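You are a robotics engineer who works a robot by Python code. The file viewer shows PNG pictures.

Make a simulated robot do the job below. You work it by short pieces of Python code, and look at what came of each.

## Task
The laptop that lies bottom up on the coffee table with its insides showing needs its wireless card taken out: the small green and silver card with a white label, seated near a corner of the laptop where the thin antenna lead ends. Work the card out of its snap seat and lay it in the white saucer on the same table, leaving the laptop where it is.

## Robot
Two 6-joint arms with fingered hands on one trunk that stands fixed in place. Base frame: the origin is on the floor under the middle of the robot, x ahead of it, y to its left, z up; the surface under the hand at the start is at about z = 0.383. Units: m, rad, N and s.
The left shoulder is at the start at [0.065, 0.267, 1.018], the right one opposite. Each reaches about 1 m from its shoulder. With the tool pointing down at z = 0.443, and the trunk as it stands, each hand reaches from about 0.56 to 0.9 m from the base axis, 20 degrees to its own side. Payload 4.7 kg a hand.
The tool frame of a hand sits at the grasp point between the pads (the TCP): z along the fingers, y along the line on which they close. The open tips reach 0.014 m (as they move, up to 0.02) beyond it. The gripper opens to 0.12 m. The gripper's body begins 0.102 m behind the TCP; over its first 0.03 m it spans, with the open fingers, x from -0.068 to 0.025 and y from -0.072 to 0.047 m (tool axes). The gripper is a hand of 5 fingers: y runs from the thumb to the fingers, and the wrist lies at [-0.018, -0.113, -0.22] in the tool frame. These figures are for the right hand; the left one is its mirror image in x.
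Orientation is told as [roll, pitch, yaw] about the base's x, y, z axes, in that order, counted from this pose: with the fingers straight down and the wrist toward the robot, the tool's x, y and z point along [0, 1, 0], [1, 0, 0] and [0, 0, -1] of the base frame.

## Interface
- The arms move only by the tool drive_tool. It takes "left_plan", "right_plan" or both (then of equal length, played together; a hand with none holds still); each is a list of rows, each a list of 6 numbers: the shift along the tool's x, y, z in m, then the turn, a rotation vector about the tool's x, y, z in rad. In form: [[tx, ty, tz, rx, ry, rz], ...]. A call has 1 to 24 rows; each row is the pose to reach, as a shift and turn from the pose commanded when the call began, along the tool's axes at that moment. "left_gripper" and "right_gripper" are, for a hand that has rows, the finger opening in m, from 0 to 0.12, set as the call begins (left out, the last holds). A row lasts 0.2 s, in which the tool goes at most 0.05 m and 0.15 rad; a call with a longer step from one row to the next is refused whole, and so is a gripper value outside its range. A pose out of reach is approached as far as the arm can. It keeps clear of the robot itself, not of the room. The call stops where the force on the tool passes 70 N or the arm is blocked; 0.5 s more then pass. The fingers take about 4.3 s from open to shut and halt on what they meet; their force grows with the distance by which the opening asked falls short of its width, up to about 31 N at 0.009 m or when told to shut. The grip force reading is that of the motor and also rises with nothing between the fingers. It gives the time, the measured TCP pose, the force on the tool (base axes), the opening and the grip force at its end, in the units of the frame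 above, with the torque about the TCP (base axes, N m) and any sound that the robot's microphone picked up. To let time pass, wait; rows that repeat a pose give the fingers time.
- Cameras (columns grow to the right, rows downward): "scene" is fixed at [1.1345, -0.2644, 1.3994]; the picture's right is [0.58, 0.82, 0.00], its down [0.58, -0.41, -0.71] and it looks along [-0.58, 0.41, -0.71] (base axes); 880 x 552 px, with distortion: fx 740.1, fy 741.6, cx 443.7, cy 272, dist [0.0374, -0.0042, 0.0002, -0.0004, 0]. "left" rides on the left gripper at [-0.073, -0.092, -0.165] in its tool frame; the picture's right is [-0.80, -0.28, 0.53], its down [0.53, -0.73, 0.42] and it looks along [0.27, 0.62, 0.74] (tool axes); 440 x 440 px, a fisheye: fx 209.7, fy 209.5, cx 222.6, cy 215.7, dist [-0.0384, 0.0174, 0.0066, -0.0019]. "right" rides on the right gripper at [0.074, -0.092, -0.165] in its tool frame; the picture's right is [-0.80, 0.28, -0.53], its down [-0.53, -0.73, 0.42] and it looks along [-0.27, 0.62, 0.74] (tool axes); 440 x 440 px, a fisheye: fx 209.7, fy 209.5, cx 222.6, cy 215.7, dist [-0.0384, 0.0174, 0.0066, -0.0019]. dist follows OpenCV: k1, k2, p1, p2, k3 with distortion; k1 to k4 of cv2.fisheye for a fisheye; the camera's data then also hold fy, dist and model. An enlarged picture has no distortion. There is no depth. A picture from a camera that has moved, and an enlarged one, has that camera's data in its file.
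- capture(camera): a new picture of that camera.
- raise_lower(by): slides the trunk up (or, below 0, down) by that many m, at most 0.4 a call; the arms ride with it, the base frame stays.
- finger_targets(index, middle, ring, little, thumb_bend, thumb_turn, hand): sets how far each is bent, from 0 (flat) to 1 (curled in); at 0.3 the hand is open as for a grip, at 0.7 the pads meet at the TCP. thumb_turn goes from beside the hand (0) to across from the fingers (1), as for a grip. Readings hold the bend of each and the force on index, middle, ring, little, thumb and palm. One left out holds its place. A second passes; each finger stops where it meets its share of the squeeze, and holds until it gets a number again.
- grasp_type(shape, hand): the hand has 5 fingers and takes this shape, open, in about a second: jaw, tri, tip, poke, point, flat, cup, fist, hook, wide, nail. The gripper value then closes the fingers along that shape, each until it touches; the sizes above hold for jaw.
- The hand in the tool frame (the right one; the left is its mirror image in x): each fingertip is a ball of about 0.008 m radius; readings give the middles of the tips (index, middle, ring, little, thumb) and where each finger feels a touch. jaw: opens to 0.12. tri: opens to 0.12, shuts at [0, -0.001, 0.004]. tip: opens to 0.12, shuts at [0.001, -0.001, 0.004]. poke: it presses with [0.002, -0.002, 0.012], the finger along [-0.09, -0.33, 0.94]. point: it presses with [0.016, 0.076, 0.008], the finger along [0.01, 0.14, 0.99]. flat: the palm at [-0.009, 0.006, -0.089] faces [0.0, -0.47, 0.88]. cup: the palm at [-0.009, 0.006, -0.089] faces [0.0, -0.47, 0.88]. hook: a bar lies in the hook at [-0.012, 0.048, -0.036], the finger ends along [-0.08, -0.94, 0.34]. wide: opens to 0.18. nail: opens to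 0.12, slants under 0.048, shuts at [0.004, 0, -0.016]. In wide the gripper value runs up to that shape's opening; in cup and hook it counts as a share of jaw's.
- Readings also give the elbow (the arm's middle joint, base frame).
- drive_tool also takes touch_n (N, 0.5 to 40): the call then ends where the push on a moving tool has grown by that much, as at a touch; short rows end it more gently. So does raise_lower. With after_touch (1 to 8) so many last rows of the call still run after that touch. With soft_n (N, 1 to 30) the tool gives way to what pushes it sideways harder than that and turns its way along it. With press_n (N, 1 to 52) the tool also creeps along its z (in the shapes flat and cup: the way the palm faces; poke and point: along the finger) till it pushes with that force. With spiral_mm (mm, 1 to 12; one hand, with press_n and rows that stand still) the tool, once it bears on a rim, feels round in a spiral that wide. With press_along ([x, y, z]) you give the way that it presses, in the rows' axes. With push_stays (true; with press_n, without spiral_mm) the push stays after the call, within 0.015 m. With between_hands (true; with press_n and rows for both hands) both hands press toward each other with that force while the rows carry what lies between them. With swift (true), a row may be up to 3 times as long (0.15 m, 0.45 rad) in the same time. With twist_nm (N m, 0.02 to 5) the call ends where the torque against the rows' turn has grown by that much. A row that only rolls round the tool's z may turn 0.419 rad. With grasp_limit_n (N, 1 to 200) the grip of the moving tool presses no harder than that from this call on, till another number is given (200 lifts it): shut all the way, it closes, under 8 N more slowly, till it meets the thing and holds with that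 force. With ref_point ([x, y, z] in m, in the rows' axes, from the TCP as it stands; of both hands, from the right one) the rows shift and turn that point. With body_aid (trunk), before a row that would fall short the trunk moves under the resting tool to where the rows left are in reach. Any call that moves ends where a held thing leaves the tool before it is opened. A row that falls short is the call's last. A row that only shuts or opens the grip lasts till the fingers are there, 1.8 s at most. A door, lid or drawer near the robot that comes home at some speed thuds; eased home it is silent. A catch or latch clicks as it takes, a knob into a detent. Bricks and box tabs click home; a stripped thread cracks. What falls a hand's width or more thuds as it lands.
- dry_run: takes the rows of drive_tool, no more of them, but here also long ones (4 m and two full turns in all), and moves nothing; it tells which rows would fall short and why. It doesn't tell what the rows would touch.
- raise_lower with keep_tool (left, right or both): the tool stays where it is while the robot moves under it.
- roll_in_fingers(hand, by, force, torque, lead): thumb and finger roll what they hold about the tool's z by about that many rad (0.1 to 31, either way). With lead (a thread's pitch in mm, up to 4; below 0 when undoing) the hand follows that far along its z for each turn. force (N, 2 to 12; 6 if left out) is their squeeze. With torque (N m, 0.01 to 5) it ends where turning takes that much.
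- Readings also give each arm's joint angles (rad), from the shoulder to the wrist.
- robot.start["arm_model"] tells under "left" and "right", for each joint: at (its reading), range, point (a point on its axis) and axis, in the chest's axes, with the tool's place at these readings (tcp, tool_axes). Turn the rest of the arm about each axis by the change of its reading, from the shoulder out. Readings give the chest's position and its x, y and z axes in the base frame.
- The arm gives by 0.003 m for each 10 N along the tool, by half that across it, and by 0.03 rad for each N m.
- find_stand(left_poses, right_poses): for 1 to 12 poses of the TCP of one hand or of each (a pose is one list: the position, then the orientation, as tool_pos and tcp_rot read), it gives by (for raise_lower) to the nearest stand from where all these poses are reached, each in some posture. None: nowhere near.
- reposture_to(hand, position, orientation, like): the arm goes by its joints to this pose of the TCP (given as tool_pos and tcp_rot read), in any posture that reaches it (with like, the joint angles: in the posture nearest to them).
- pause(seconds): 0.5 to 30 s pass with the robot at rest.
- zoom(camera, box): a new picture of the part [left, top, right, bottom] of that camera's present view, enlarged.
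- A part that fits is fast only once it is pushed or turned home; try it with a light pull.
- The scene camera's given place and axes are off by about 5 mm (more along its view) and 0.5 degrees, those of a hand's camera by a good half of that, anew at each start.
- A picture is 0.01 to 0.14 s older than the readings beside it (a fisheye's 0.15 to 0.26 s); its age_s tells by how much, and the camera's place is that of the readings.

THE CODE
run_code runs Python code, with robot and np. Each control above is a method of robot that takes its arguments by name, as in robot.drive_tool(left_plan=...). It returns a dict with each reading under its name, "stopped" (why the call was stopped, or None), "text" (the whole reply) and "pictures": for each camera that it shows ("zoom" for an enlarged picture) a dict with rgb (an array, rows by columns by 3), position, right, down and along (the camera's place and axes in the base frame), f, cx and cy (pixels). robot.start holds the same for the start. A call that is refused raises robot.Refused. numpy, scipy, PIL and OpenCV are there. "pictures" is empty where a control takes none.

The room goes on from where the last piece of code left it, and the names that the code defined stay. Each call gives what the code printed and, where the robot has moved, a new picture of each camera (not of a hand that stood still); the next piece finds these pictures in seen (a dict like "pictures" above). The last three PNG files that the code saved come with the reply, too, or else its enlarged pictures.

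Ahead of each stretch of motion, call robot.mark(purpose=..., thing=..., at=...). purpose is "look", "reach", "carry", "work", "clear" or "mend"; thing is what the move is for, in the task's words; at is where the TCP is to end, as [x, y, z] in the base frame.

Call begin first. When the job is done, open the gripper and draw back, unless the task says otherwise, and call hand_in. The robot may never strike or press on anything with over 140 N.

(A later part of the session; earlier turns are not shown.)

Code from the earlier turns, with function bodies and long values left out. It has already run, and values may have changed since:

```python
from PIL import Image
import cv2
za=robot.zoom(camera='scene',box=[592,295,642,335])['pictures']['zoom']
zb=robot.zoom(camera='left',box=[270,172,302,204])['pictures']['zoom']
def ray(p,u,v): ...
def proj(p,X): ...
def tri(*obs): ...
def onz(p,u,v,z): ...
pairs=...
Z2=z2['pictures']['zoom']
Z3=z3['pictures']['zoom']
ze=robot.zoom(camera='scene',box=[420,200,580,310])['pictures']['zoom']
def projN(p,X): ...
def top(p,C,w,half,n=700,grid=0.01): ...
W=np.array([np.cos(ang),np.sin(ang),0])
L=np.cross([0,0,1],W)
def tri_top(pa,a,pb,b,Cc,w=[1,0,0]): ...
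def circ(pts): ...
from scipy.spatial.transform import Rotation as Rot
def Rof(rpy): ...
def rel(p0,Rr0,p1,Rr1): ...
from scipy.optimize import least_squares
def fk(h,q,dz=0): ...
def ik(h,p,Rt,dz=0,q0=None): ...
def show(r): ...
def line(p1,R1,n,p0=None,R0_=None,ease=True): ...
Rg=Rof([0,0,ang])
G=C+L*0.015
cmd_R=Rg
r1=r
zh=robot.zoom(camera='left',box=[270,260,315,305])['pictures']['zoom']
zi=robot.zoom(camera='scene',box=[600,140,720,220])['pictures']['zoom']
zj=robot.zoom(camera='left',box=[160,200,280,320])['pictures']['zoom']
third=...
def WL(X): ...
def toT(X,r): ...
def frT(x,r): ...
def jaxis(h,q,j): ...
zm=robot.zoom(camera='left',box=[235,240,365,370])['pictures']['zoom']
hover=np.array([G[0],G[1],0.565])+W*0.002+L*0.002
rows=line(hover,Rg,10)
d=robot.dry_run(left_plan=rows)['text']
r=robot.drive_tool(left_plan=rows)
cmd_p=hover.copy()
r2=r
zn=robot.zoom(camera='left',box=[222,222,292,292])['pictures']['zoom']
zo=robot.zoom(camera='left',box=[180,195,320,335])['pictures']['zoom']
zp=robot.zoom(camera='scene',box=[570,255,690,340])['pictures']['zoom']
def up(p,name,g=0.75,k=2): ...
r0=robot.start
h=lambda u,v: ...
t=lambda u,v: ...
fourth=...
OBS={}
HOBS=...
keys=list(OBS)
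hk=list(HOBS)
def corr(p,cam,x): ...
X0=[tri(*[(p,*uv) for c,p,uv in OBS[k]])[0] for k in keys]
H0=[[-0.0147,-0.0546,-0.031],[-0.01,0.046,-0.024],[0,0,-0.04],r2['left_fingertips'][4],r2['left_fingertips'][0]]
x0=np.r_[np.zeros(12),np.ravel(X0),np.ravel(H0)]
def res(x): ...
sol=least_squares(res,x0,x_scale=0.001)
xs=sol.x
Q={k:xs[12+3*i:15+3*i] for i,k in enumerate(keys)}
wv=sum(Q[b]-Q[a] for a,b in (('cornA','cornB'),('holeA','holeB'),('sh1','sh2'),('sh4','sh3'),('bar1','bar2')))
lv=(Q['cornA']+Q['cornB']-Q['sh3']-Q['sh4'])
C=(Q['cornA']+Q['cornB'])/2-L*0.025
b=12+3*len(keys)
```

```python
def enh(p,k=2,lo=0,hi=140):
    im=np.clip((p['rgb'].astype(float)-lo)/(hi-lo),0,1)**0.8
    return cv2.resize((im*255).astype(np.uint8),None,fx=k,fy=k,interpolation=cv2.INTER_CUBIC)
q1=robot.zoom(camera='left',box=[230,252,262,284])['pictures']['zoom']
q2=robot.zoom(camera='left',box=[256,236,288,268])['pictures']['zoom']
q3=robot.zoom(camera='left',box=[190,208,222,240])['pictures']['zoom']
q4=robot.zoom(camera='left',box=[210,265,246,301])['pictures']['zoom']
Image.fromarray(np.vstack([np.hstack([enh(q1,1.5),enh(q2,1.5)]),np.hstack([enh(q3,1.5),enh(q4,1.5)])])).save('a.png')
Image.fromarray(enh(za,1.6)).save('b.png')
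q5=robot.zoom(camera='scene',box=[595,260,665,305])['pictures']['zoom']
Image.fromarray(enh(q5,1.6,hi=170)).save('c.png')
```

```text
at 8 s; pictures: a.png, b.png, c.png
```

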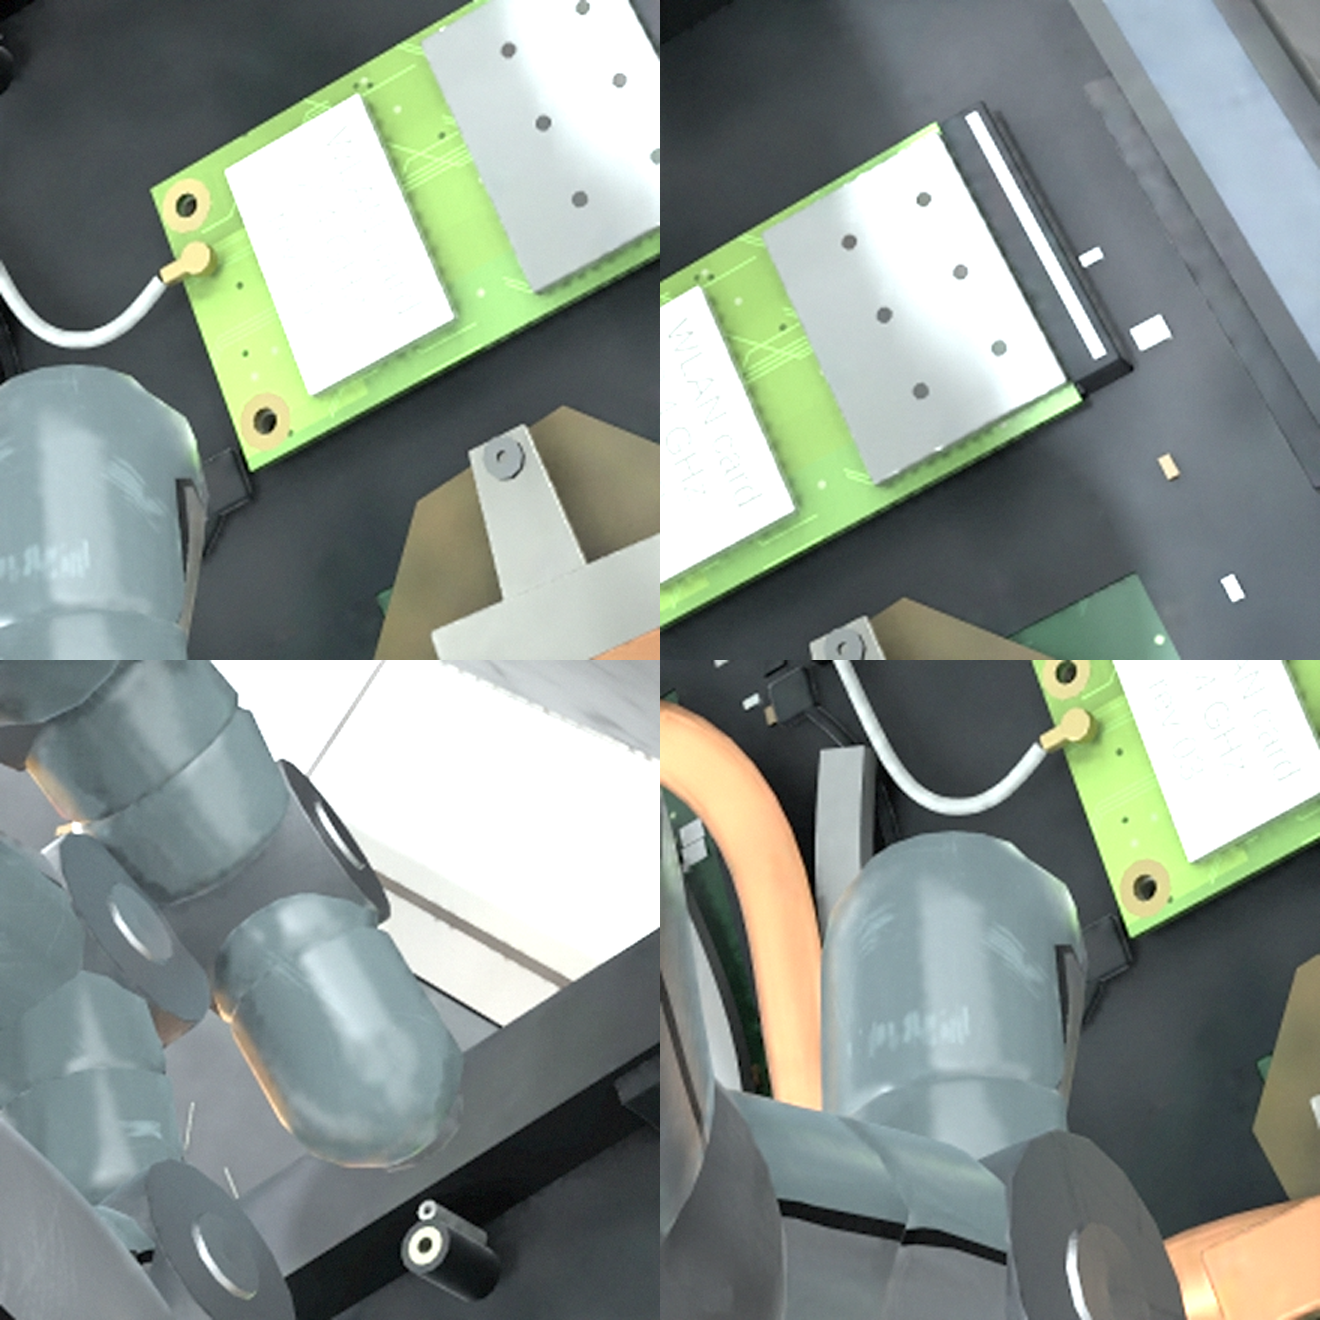

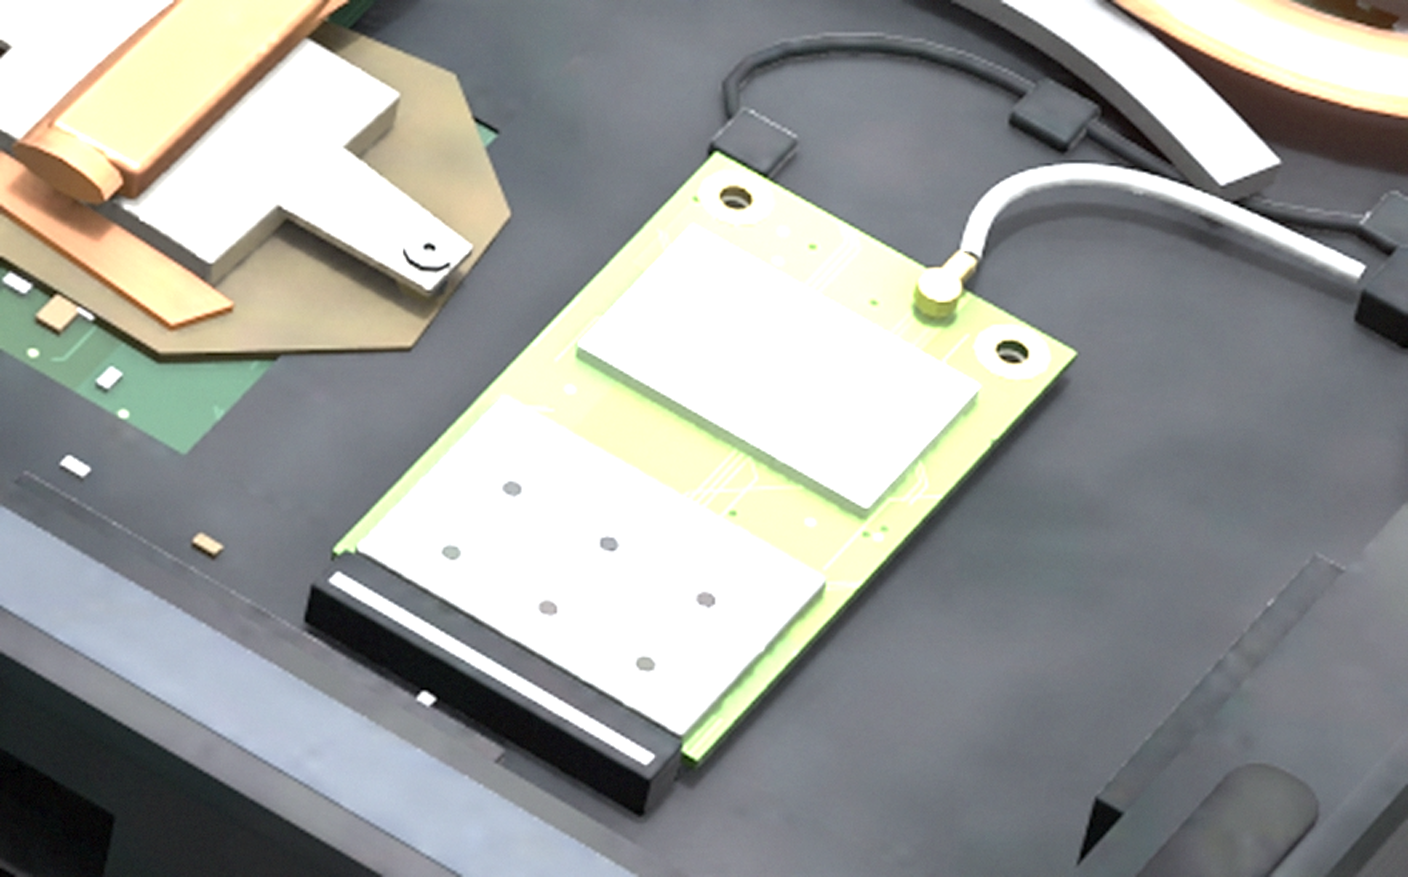

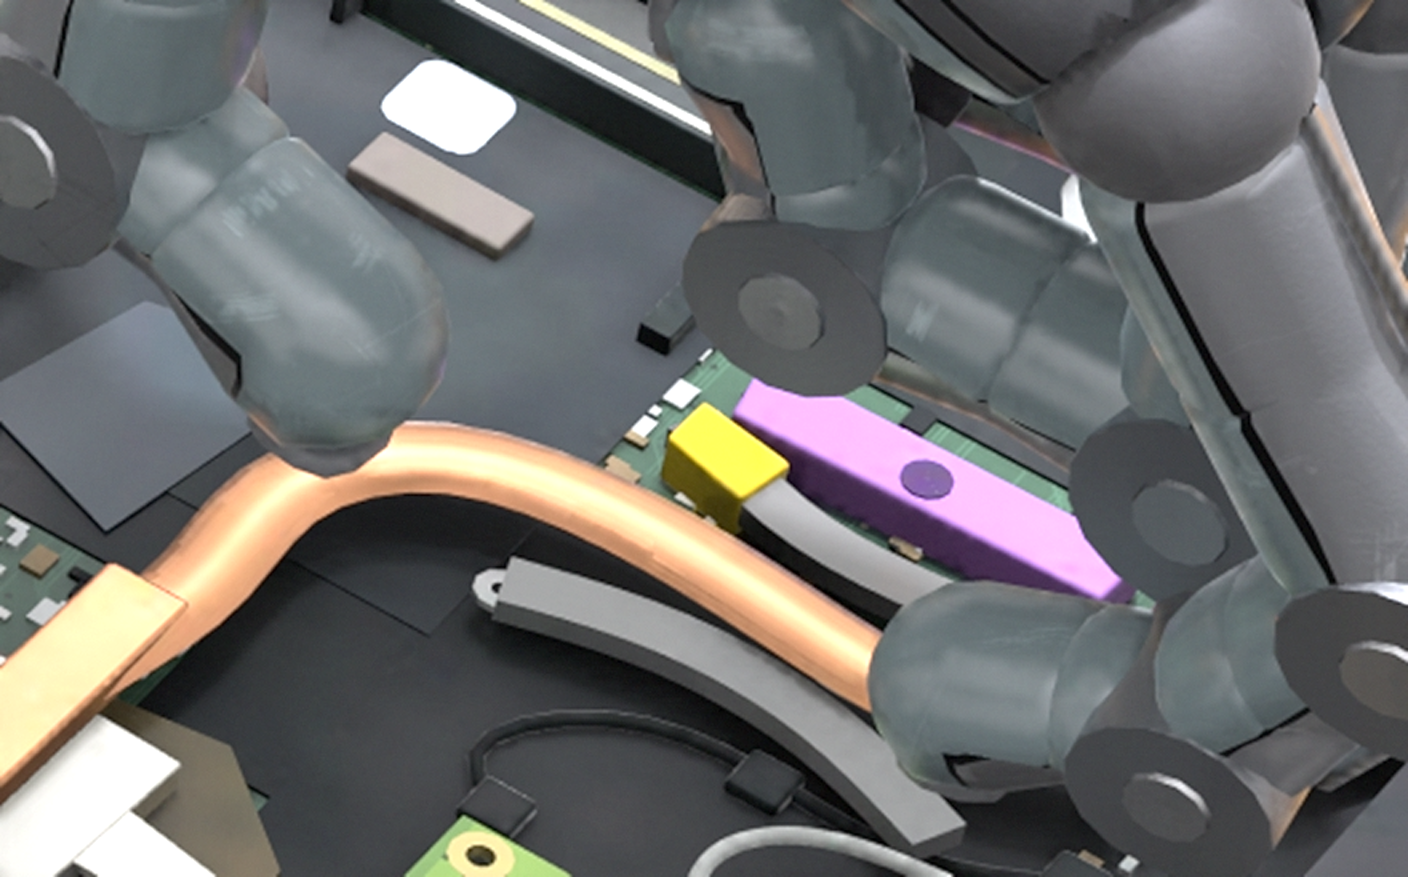

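```python
ang=np.radians(13.4);W=np.array([np.cos(ang),np.sin(ang),0]);L=np.cross([0,0,1],W);Rg=Rof([0,0,ang])
print(WL(r['left_tool_pos']),WL(cmd_p))
off=np.array(r['left_tool_pos'])-cmd_p
G=C+L*0.0165
tgt=np.array([G[0],G[1],0.552])-off
robot.mark(purpose='reach',thing='wireless card',at=[G[0],G[1],0.552])
r=robot.grasp_type(shape='tip',hand='left');show(r)
rows=[]
for i in range(1,17):
    s=(i/16)**2
    rows.append(rel(cmd_p,cmd_R,cmd_p+(tgt-cmd_p)*s,cmd_R@Rot.from_rotvec(Rot.from_matrix(cmd_R.T@Rg).as_rotvec()*s).as_matrix()))
r=robot.drive_tool(left_plan=rows,left_gripper=0.036,touch_n=5);show(r)
cmd_p=tgt.copy();cmd_R=Rg
r3=r
zq=robot.zoom(camera='left',box=[185,205,285,305])['pictures']['zoom']
zr=robot.zoom(camera='scene',box=[580,270,680,340])['pictures']['zoom']
up(zq,'a.png');up(zr,'b.png',k=1.5)
for i in (4,0): print(WL(frT(r['left_fingertips'][i],r)))
```

```text
[ -2.1  17.7 565.9] [  1.5  17.9 565. ]
stopped None
time_s: 9.3
left_tool_pos: [0.6544, 0.4177, 0.5659]
left_tcp_rot: [0.0, 0.003, 0.246]
left_contact_force: [0.3, 0.0, 0.3]
left_ft_torque: [-0.02, -0.01, -0.01]
left_gripper_width: 0.1136
left_grip_force: 0.0
left_shape: tip
left_bend: [0.31, 0.93, 0.95, 0.96, 0.26, 0.97]
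left_finger forces: [0.0, 0.1, 0.0, 0.0, 0.0, 0.0]
left_fingertips: [[0.0003, 0.066, 0.0038], [0.0112, -0.005, -0.0572], [0.0298, -0.0084, -0.066], [0.0438, -0.0102, -0.0726], [-0.0006, -0.0668, 0.0035]]
left_joint angles: [0.276, 0.424, 0.0, 1.677, 0.22, -1.325, 0.363]
left_elbow: [0.2225, 0.4335, 0.7053]
trunk travel left (down, up): [-0.544, 0.396]
chest position: [0.005, 0.0008, 1.0686]
stopped None
time_s: 14.4
left_tool_pos: [0.657, 0.4187, 0.5525]
left_tcp_rot: [0.0, 0.006, 0.235]
left_contact_force: [-0.6, -0.1, 0.1]
left_ft_torque: [-0.01, 0.02, -0.02]
left_gripper_width: 0.0368
left_grip_force: 0.0
left_shape: tip
left_bend: [0.58, 0.93, 0.95, 0.96, 0.58, 1.0]
left_finger forces: [0.1, 0.1, 0.0, 0.0, 0.0, 0.0]
left_fingertips: [[-0.0008, 0.0263, 0.0044], [0.011, -0.0035, -0.0557], [0.0298, -0.0084, -0.066], [0.0426, -0.0088, -0.0735], [-0.0002, -0.0272, 0.003]]
left_joint angles: [0.276, 0.415, 0.0, 1.635, 0.22, -1.283, 0.344]
left_elbow: [0.2239, 0.432, 0.7027]
left joints allow a turn about the tool's z of: [2.443, -1.745]
trunk travel left (down, up): [-0.544, 0.396]
chest position: [0.005, 0.0008, 1.0686]
[-26.5  17.8 549.7]
[ 27.   17.2 547.9]
at 14 s; pictures: scene, left, a.png, b.png
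```

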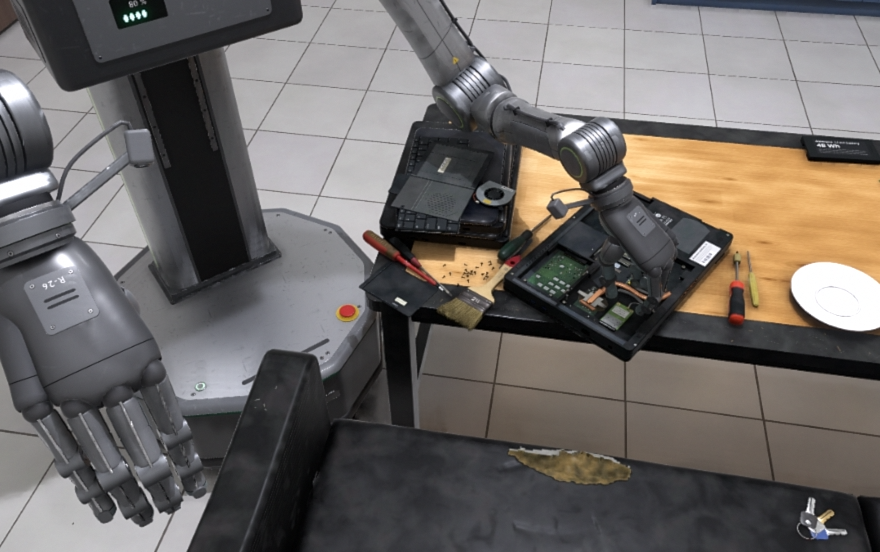

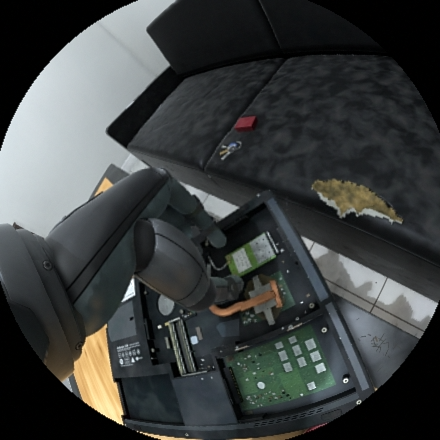

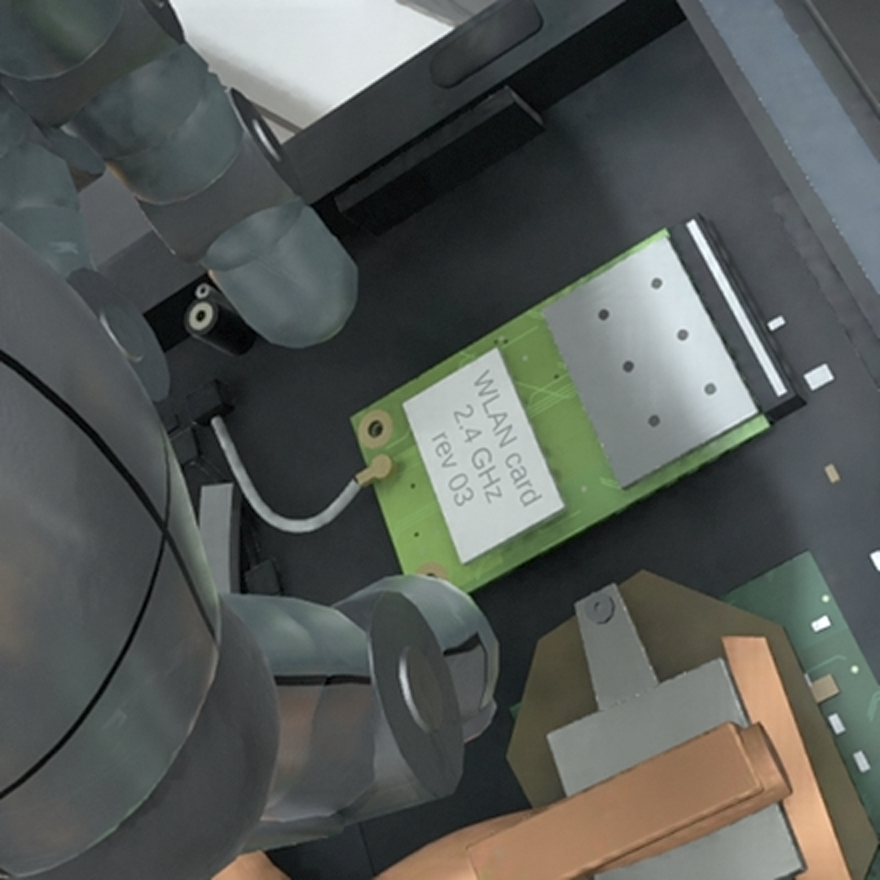

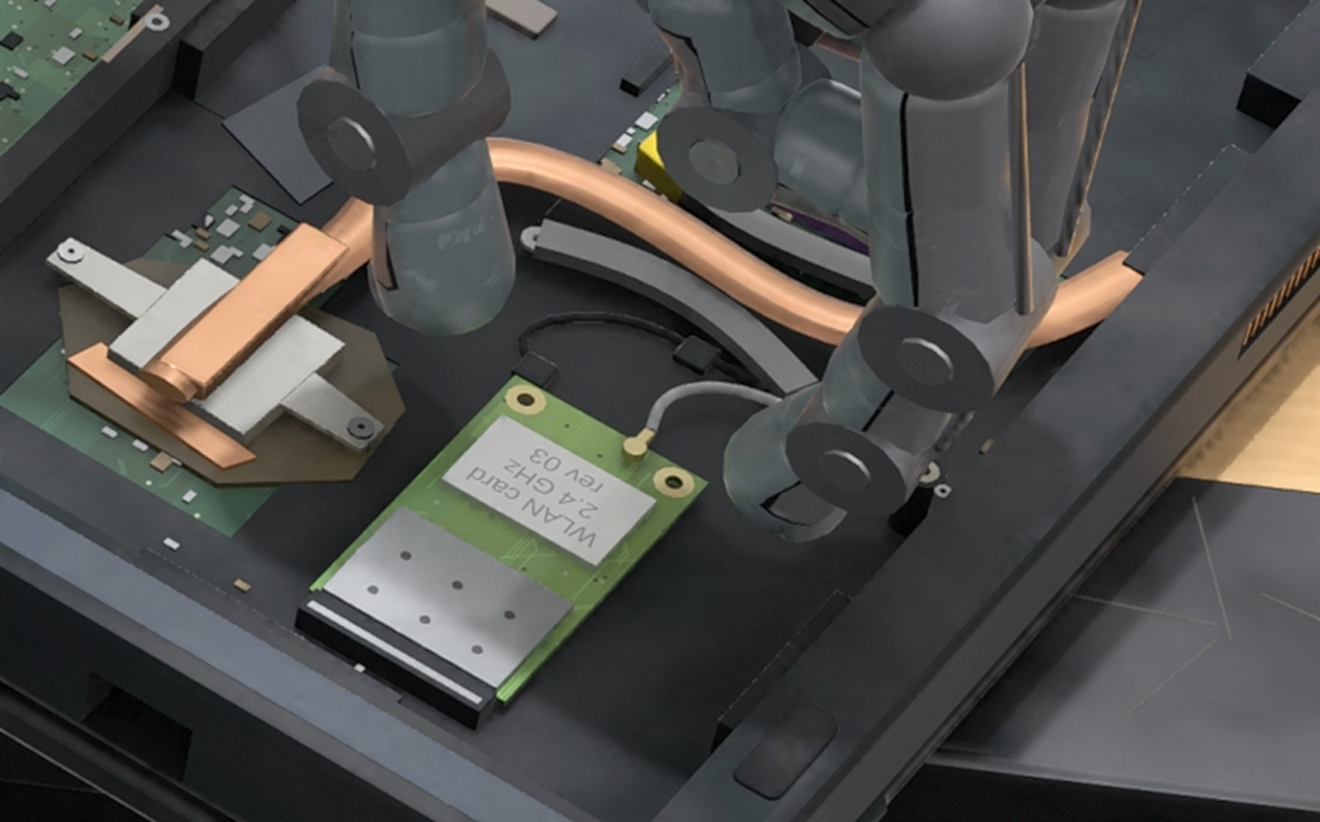

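```python
def overlay(p,cam,r,k,extra=()):
    pc=corr(p,cam,xs)
    im=cv2.resize((255*(p['rgb']/255.)**0.7).astype(np.uint8),None,fx=k,fy=k,interpolation=cv2.INTER_CUBIC)
    f=lambda X:tuple(np.round(proj(pc,X)*k+(k-1)/2).astype(int))
    cs=[C+W*a+L*b for a,b in((-.015,.025),(.015,.025),(.015,-.026),(-.015,-.026))]
    for i in range(4): cv2.line(im,f(cs[i]),f(cs[(i+1)%4]),(255,0,0),1)
    for i,rad in ((0,0.008),(4,0.009)):
        X=frT(r['left_fingertips'][i],r);d=np.linalg.norm(X-pc['position']);v=(X-pc['position'])/d
        a=np.cross(v,[0,0,1]);a/=np.linalg.norm(a);b=np.cross(v,a)
        pts=np.array([f(X+rad*(a*np.cos(u)+b*np.sin(u))) for u in np.linspace(0,2*np.pi,40)],np.int32)
        cv2.polylines(im,[pts],True,(255,255,0),1)
    return im
Image.fromarray(overlay(zq,r,r,2)).save('a.png');Image.fromarray(overlay(zr,'s',r,1.5)).save('b.png')
```

```text
at 14 s; pictures: a.png, b.png
```

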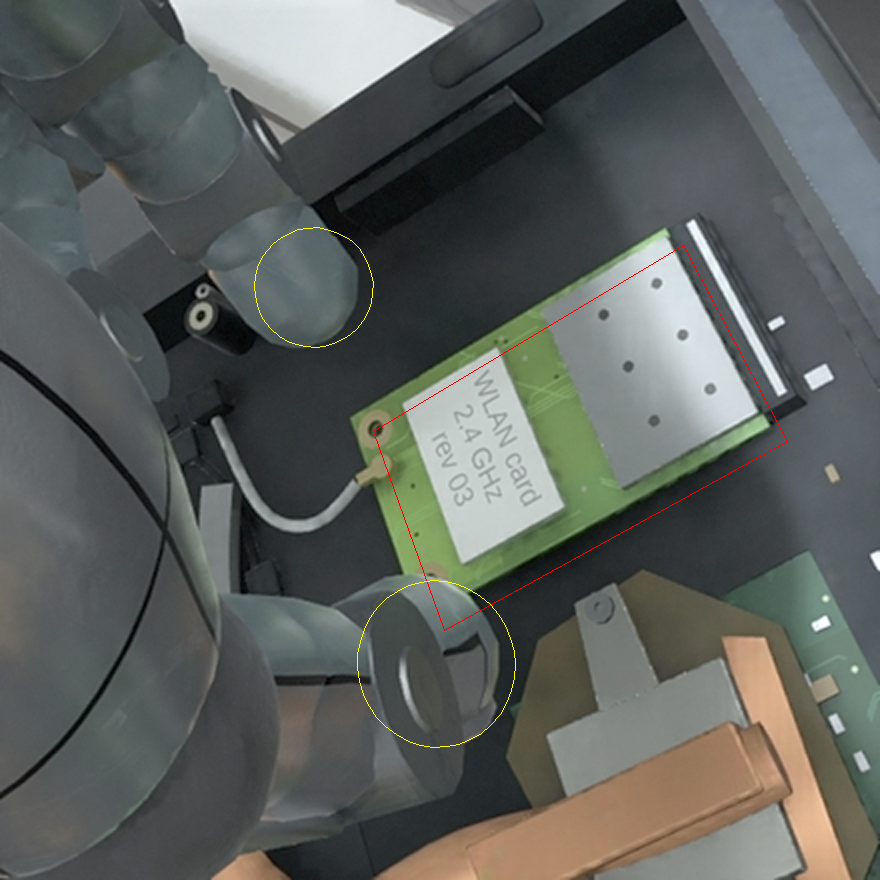

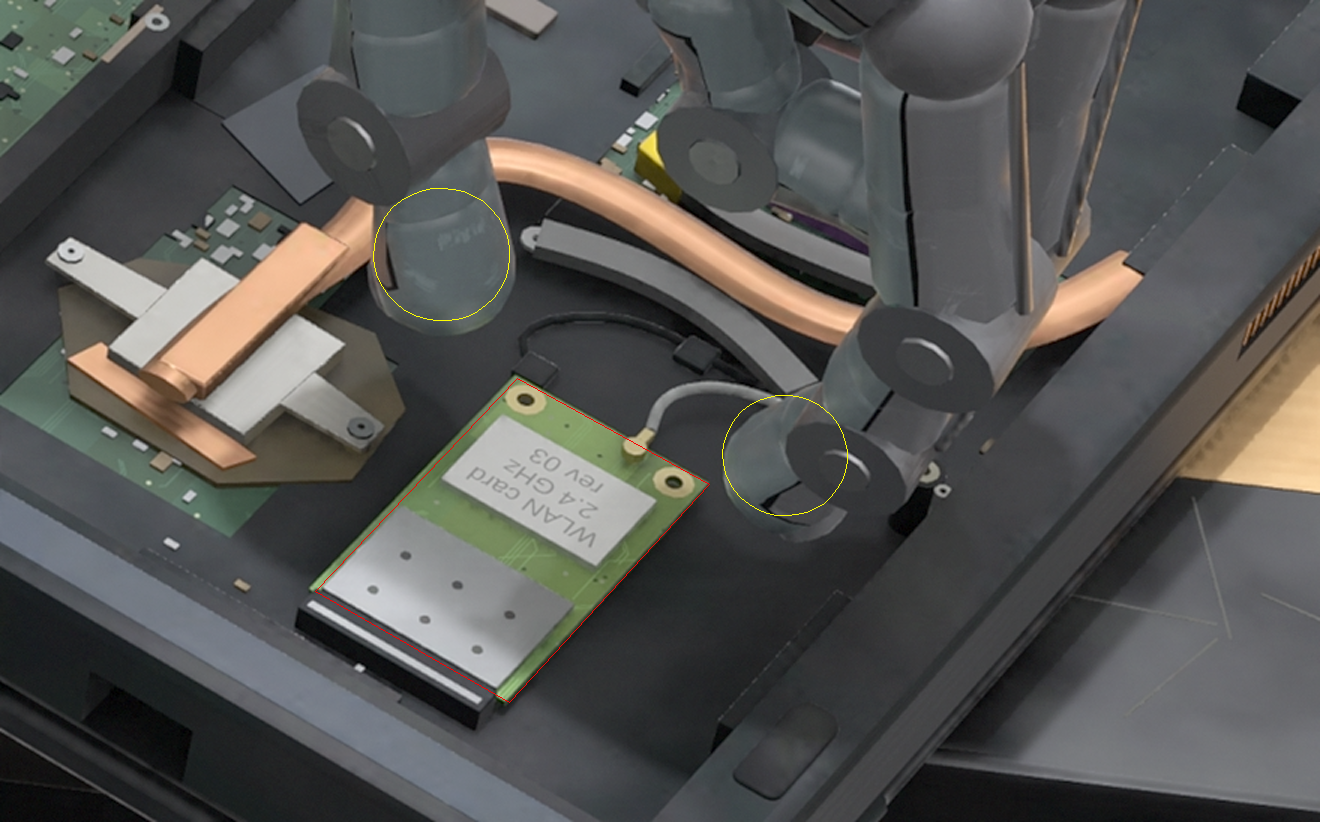

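```python
for p,rr in ((zb,r0),(zh,r1),(zn,r2),(zq,r3)): print(toT(p['position'],rr),Rof(rr['left_tcp_rot']).T@p['along'],Rof(rr['left_tcp_rot']).T@p['right'])
def align(p,cam,pts):
    pc=corr(p,cam,xs)
    def mk(x):
        q=dict(pc);dR=Rot.from_rotvec(x[3:]).as_matrix();q['position']=pc['position']+x[:3]
        for a in ('right','down','along'): q[a]=dR@pc[a]
        return q
    s=least_squares(lambda x:np.r_[x[:3]/0.002,x[3:]/0.006,np.concatenate([proj(mk(x),Q[k])-uv for k,uv in pts.items()])],np.zeros(6),x_scale=0.001)
    print('align',s.x,np.abs(s.fun[6:]).max());return mk(s.x)
A=align(zq,r,{'holeB':h(375,429),'cornB':h(350,418),'lab1':h(464,563),'lab2':h(403,404),'lab3':h(497,349),'lab4':h(565,508),'sh1':h(622,487),'sh4':h(758,412),'screw':h(599,606),'chipB':h(831,473),'post':h(200,316)})
for nm,a,b in (('index',(299,288),(783,467)),('thumb',(415,660),(442,264))):
    X,e=tri((A,*h(*a)),(corr(zr,'s',xs),*t(*b)));print(nm,WL(X),e)
print([WL(Q[k]) for k in ('cornA','cornB','tabA','blockA')])
```

```text
[-0.0738 -0.0907 -0.1652] [0.2661 0.6197 0.7383] [-0.8042 -0.2797  0.5245]
[-0.0766 -0.0903 -0.1667] [0.2651 0.6215 0.7371] [-0.8039 -0.2798  0.5249]
[-0.0753 -0.0908 -0.1664] [0.2644 0.618  0.7404] [-0.8034 -0.2837  0.5235]
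[-0.0752 -0.0897 -0.1672] [0.2677 0.6215 0.7362] [-0.8047 -0.2759  0.5256]
align [-0.0014 -0.0003 -0.002  -0.0055  0.0039 -0.0041] 1.580206363012394
index [ 26.6  18.5 544.2] [np.float64(0.00011244168200374421), np.float64(0.0001124416820037312)]
thumb [-26.9  19.4 546.1] [np.float64(1.779346630148481e-06), np.float64(1.7793466302087727e-06)]
[array([-15.4,  25.1, 526.9]), array([ 14.8,  24.9, 527.2]), array([-23.8,   4.6, 528.3]), array([-35.9,  14. , 528.4])]
at 14 s; pictures: none, as the robot has not moved
```

```python
G=C+L*0.0155
robot.mark(purpose='reach',thing='wireless card',at=[G[0],G[1],0.538])
rows=[rel(cmd_p,cmd_R,cmd_p-L*0.0015*min(1,(i+1)/2)-np.array([0,0,d]),cmd_R) for i,d in enumerate([.003,.006,.008,.0095,.011,.012,.013,.014,.015,.016,.017,.018,.019])]
r=robot.drive_tool(left_plan=rows,touch_n=3);show(r)
def look():
    global zq,zr
    zq=robot.zoom(camera='left',box=[185,205,285,305])['pictures']['zoom']
    zr=robot.zoom(camera='scene',box=[580,280,670,340])['pictures']['zoom']
    up(zq,'a.png',g=0.65);up(zr,'b.png',g=0.65,k=1.5)
    for i in (4,0): print(WL(frT(r['left_fingertips'][i],r)))
look()
```

```text
stopped stopped in row 8 (left hand): the force on the tool changed by as much as was asked; the commanded pose now lies on the row's line, as far along as the tool got
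time_s: 16.6
left_tool_pos: [0.6572, 0.4158, 0.5431]
left_tcp_rot: [-0.002, -0.002, 0.235]
left_contact_force: [0.5, -0.3, 1.4]
left_ft_torque: [0.0, -0.05, 0.01]
left_gripper_width: 0.0369
left_grip_force: 0.1
left_shape: tip
left_bend: [0.58, 0.93, 0.95, 0.96, 0.57, 1.0]
left_finger forces: [1.3, 0.0, 0.0, 0.0, 0.0, 0.0]
left_fingertips: [[-0.0006, 0.026, 0.0051], [0.0096, -0.0045, -0.0563], [0.0298, -0.0084, -0.066], [0.0426, -0.0088, -0.0735], [-0.0002, -0.0272, 0.003]]
left_touch: [[-0.0031, 0.028, 0.0149], -, -, -, -]
left_joint angles: [0.267, 0.401, 0.0, 1.618, 0.208, -1.251, 0.339]
left_elbow: [0.2184, 0.4277, 0.6978]
left joints allow a turn about the tool's z of: [2.269, -1.745]
trunk travel left (down, up): [-0.545, 0.395]
chest position: [0.0048, 0.0006, 1.0686]
stopped in row 8 (left hand): the force on the tool changed by as much as was asked; the commanded pose now lies on the row's line, as far along as the tool got
[-27.   14.9 540. ]
[ 26.2  14.5 538.1]
at 17 s; pictures: scene, left, a.png, b.png
```

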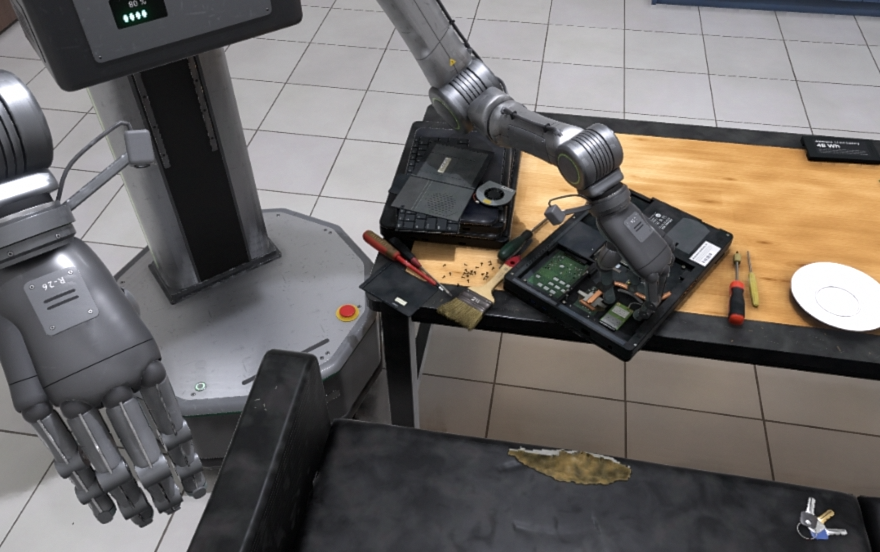

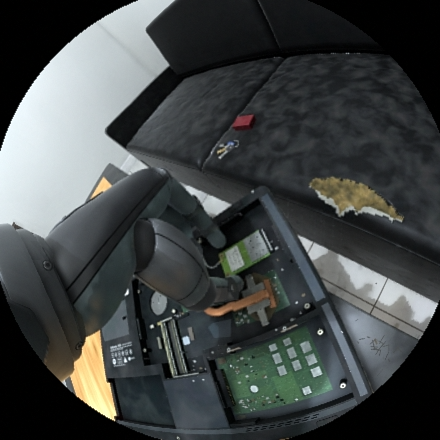

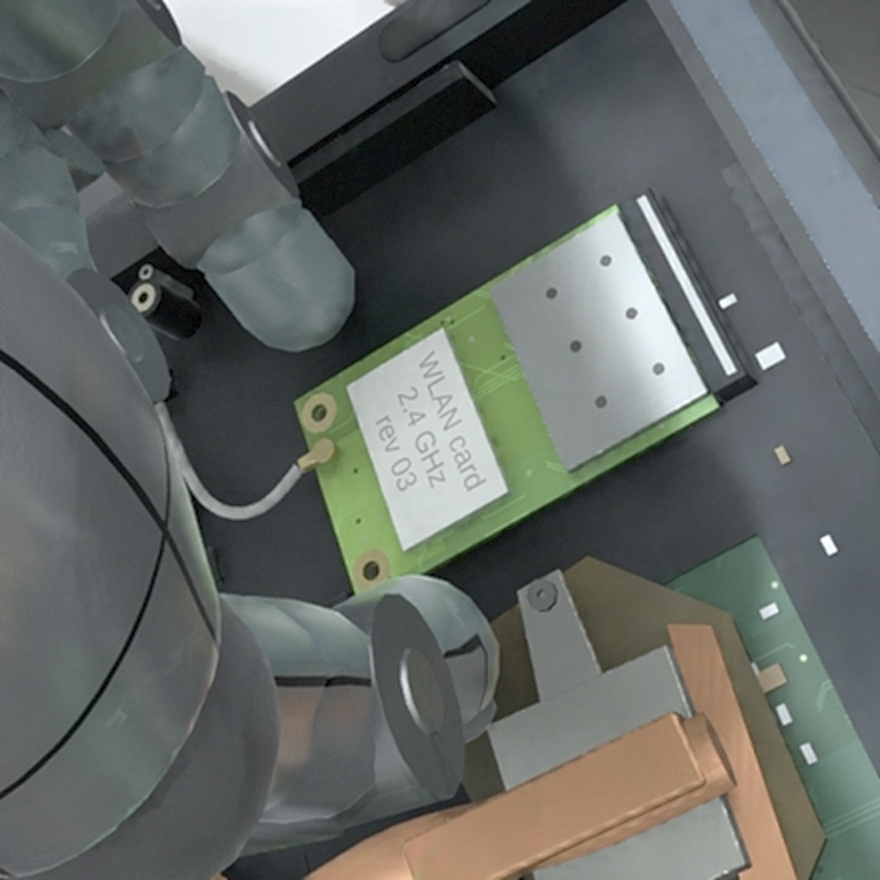

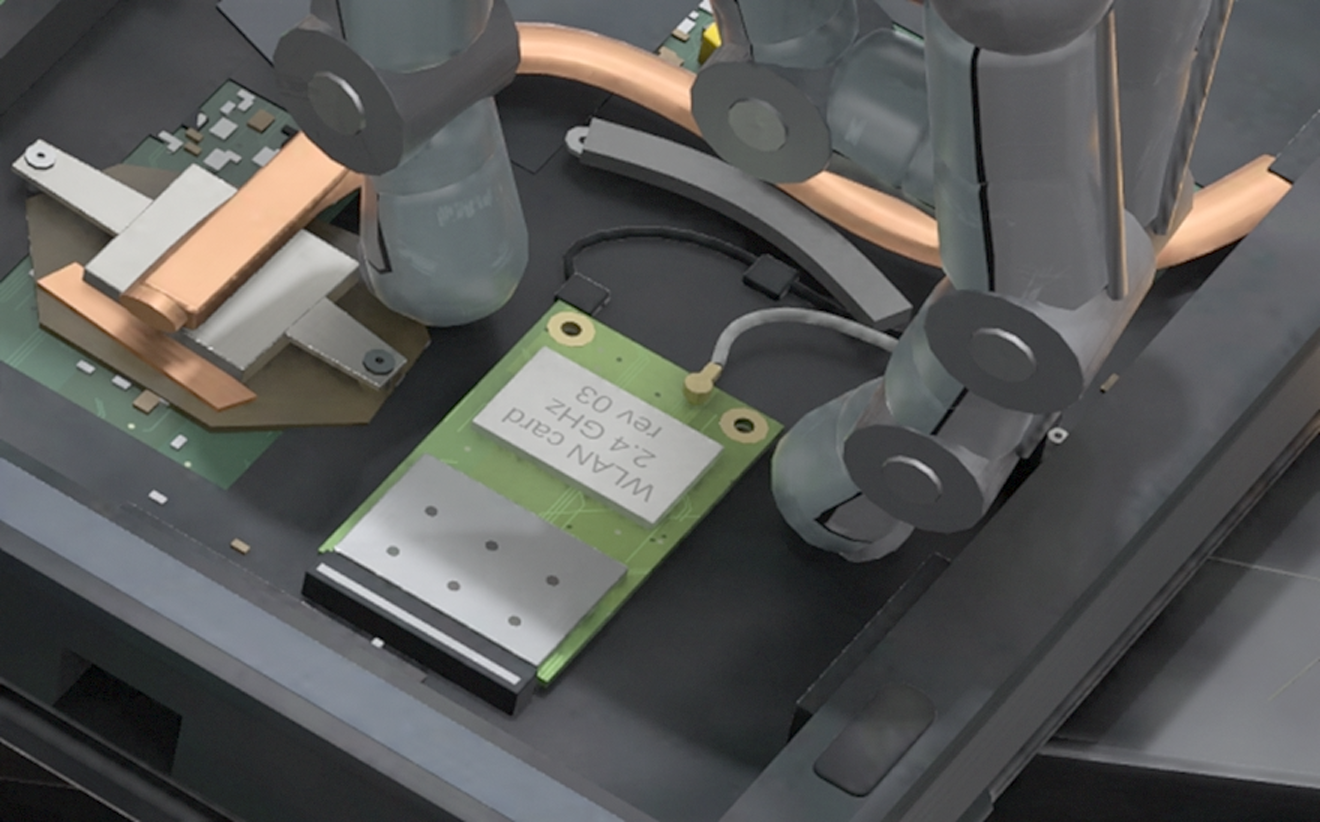

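```python
robot.mark(purpose='reach',thing='wireless card',at=[G[0],G[1],0.541])
rows=[[0.0008*s,0,0,-0.04*s,0,0] for s in (0.3,0.7,1,1)]
r=robot.drive_tool(left_plan=rows,press_n=7,ref_point=[0,0.028,0.0149]);show(r)
r=robot.drive_tool(left_plan=[[0]*6],left_gripper=0.0,press_n=7);show(r)
look()
```

```text
stopped None
time_s: 17.9
left_tool_pos: [0.6566, 0.4162, 0.5439]
left_tcp_rot: [0.001, -0.035, 0.234]
left_contact_force: [-0.9, -0.6, 9.6]
left_ft_torque: [-0.12, 0.29, 0.03]
left_gripper_width: 0.0354
left_grip_force: 0.0
left_shape: tip
left_bend: [0.58, 0.93, 0.95, 0.96, 0.58, 1.0]
left_finger forces: [0.0, 0.0, 0.1, 0.0, 10.0, 0.0]
left_fingertips: [[-0.0006, 0.026, 0.0051], [0.0096, -0.0045, -0.0563], [0.0298, -0.0084, -0.066], [0.0426, -0.0088, -0.0735], [0.0005, -0.0268, 0.004]]
left_touch: [-, -, -, -, [-0.0059, -0.0319, 0.0143]]
left_joint angles: [0.251, 0.396, 0.0, 1.634, 0.188, -1.22, 0.342]
left_elbow: [0.2116, 0.4236, 0.6953]
left joints allow a turn about the tool's z of: [2.618, -1.92]
trunk travel left (down, up): [-0.545, 0.395]
chest position: [0.0036, -0.0013, 1.0671]
stopped None
time_s: 19.6
left_tool_pos: [0.6572, 0.417, 0.544]
left_tcp_rot: [0.002, -0.042, 0.234]
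left_contact_force: [-1.2, 0.2, 6.0]
left_ft_torque: [0.01, 0.0, -0.01]
left_gripper_width: 0.0198
left_grip_force: 5.1
left_shape: tip
left_bend: [0.64, 0.95, 0.97, 0.98, 0.63, 1.0]
left_finger forces: [5.3, 0.0, 0.1, 0.0, 4.2, 0.0]
left_fingertips: [[-0.001, 0.0157, 0.0033], [0.0098, -0.004, -0.0595], [0.0306, -0.0074, -0.0691], [0.0433, -0.009, -0.0764], [0.0007, -0.0205, 0.0032]]
left_touch: [[-0.0015, 0.0153, 0.0106], -, -, -, [-0.0008, -0.0158, 0.0092]]
left_joint angles: [0.246, 0.396, 0.0, 1.637, 0.185, -1.213, 0.342]
left_elbow: [0.212, 0.4236, 0.6957]
left joints allow a turn about the tool's z of: [2.618, -1.92]
trunk travel left (down, up): [-0.545, 0.395]
chest position: [0.004, -0.0009, 1.067]
[-19.9  17.  539.9]
[ 16.3  15.3 541.4]
at 20 s; pictures: scene, left, a.png, b.png
```

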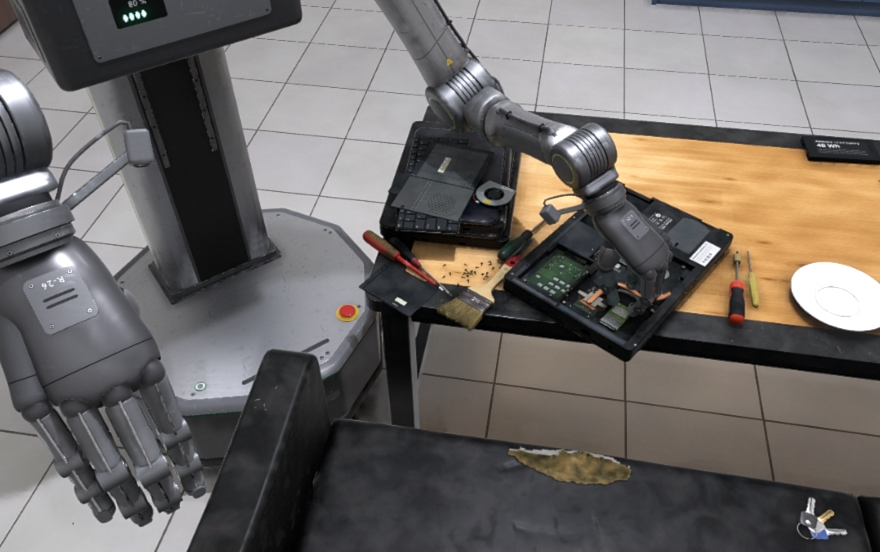

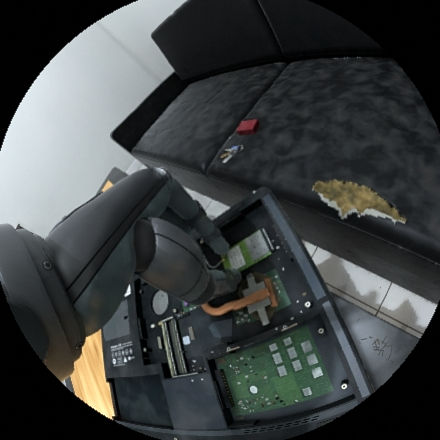

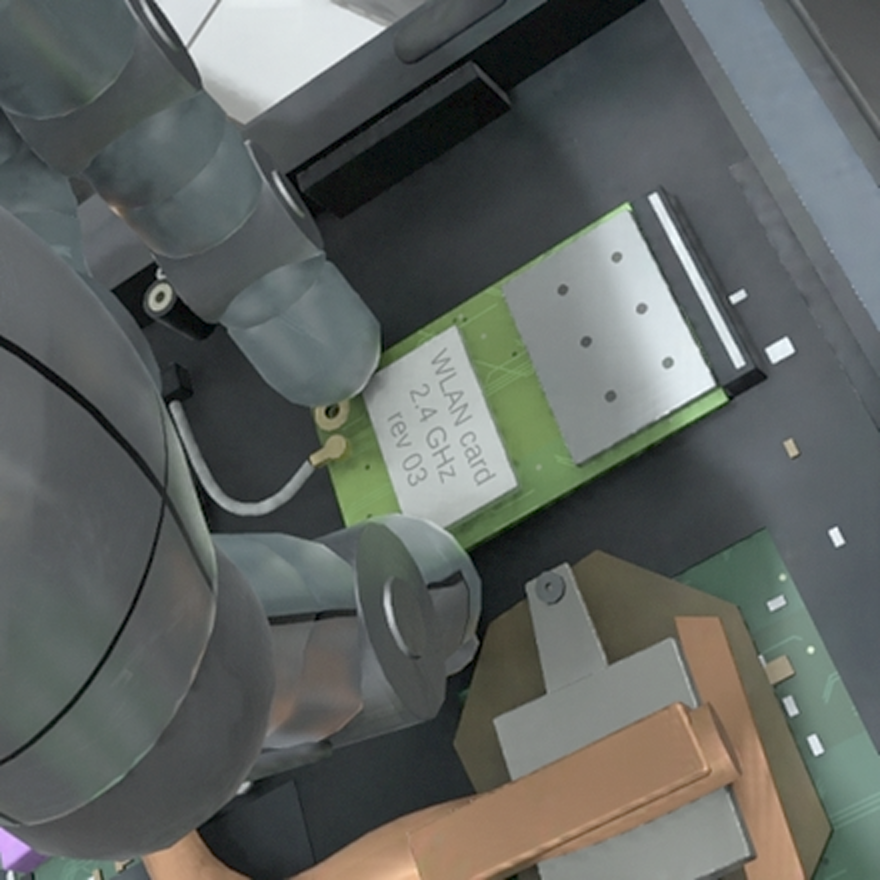

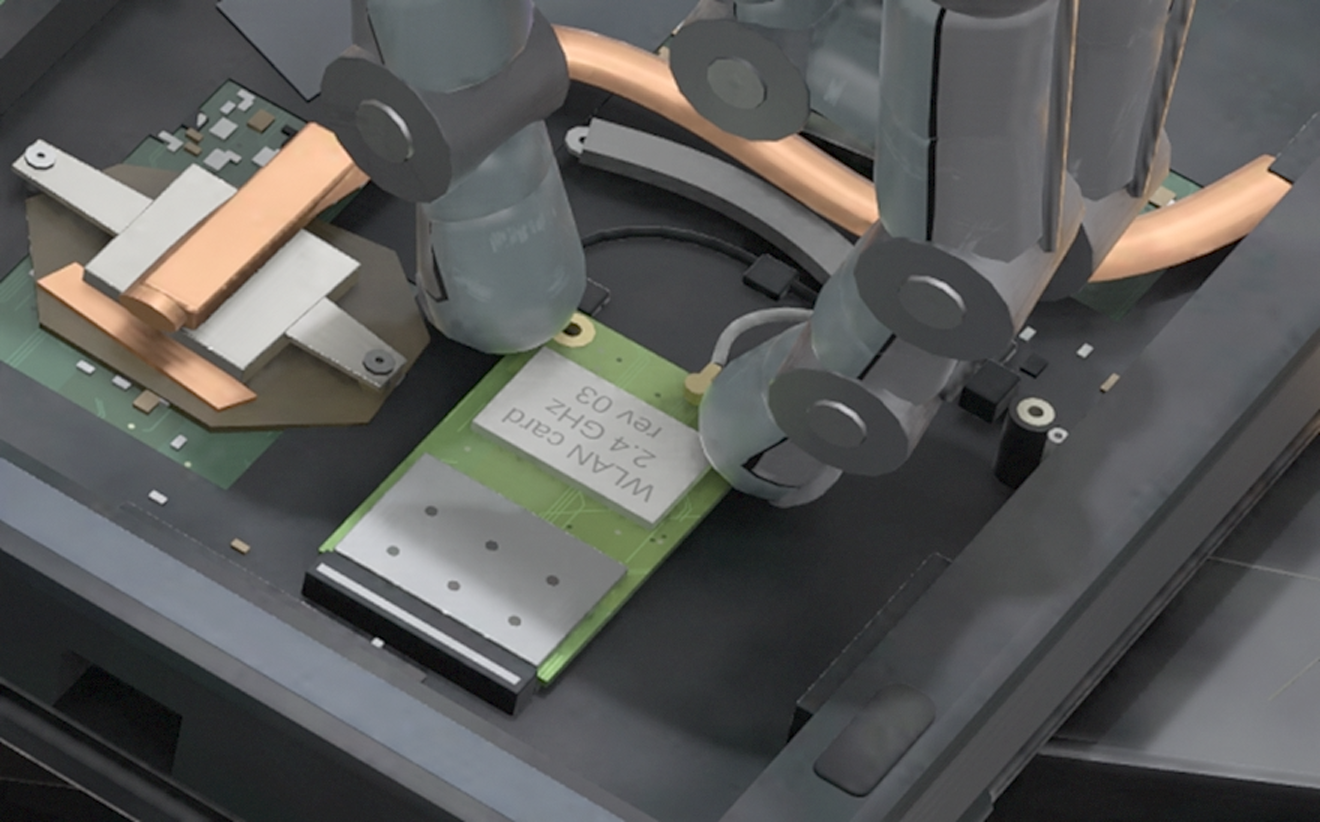

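```python
def brief(r):
    print('t',r['time_s'],'stop',r['stopped'],'| pos',WL(r['left_tool_pos']),'rot',r['left_tcp_rot'],'F',r['left_contact_force'],'T',r['left_ft_torque'],'w',r['left_gripper_width'],'grip',r['left_grip_force'],'ff',r['left_finger forces'],'bend',r['left_bend'])
    print('   tips idx',WL(frT(r['left_fingertips'][0],r)),'th',WL(frT(r['left_fingertips'][4],r)),'touch',[None if not isinstance(x,(list,tuple,np.ndarray)) else WL(frT(x,r)) for x in r.get('left_touch',[])], [l for l in r['text'].split('\n') if 'sound' in l or 'heard' in l])
r=robot.pause(seconds=1.0);show(r);print(repr(r.get('left_touch')));brief(r)
```

```text
stopped None
time_s: 20.6
left_tool_pos: [0.6572, 0.417, 0.544]
left_tcp_rot: [-0.001, -0.044, 0.233]
left_contact_force: [-0.9, 0.9, 6.7]
left_mean force: [-0.6, 0.55, 5.9]
left_ft_torque: [0.0, -0.03, 0.0]
left_gripper_width: 0.0199
left_grip_force: 5.0
left_shape: tip
left_bend: [0.64, 0.95, 0.97, 0.98, 0.63, 1.0]
left_finger forces: [5.4, 0.0, 0.1, 0.0, 4.2, 0.0]
left_fingertips: [[-0.001, 0.0157, 0.0033], [0.0098, -0.004, -0.0595], [0.0306, -0.0074, -0.0691], [0.0433, -0.009, -0.0764], [0.0007, -0.0205, 0.0032]]
left_touch: [[-0.0012, 0.0156, 0.0107], -, -, -, [-0.001, -0.0141, 0.0092]]
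left_joint angles: [0.246, 0.396, 0.0, 1.637, 0.183, -1.213, 0.344]
left_elbow: [0.2102, 0.4244, 0.6967]
trunk travel left (down, up): [-0.545, 0.395]
chest position: [0.004, -0.001, 1.067]
[[-0.0012, 0.0156, 0.0107], None, None, None, [-0.001, -0.0141, 0.0092]]
t 20.6 stop None | pos [  0.5  16.3 544. ] rot [-0.001, -0.044, 0.233] F [-0.9, 0.9, 6.7] T [0.0, -0.03, 0.0] w 0.0199 grip 5.0 ff [5.4, 0.0, 0.1, 0.0, 4.2, 0.0] bend [0.64, 0.95, 0.97, 0.98, 0.63, 1.0]
   tips idx [ 16.3  15.3 541.4] th [-19.9  17.  539.9] touch [array([ 16.5,  15.1, 534. ]), None, None, None, array([-13.2,  15.3, 534.2])] []
at 21 s; pictures: scene
```

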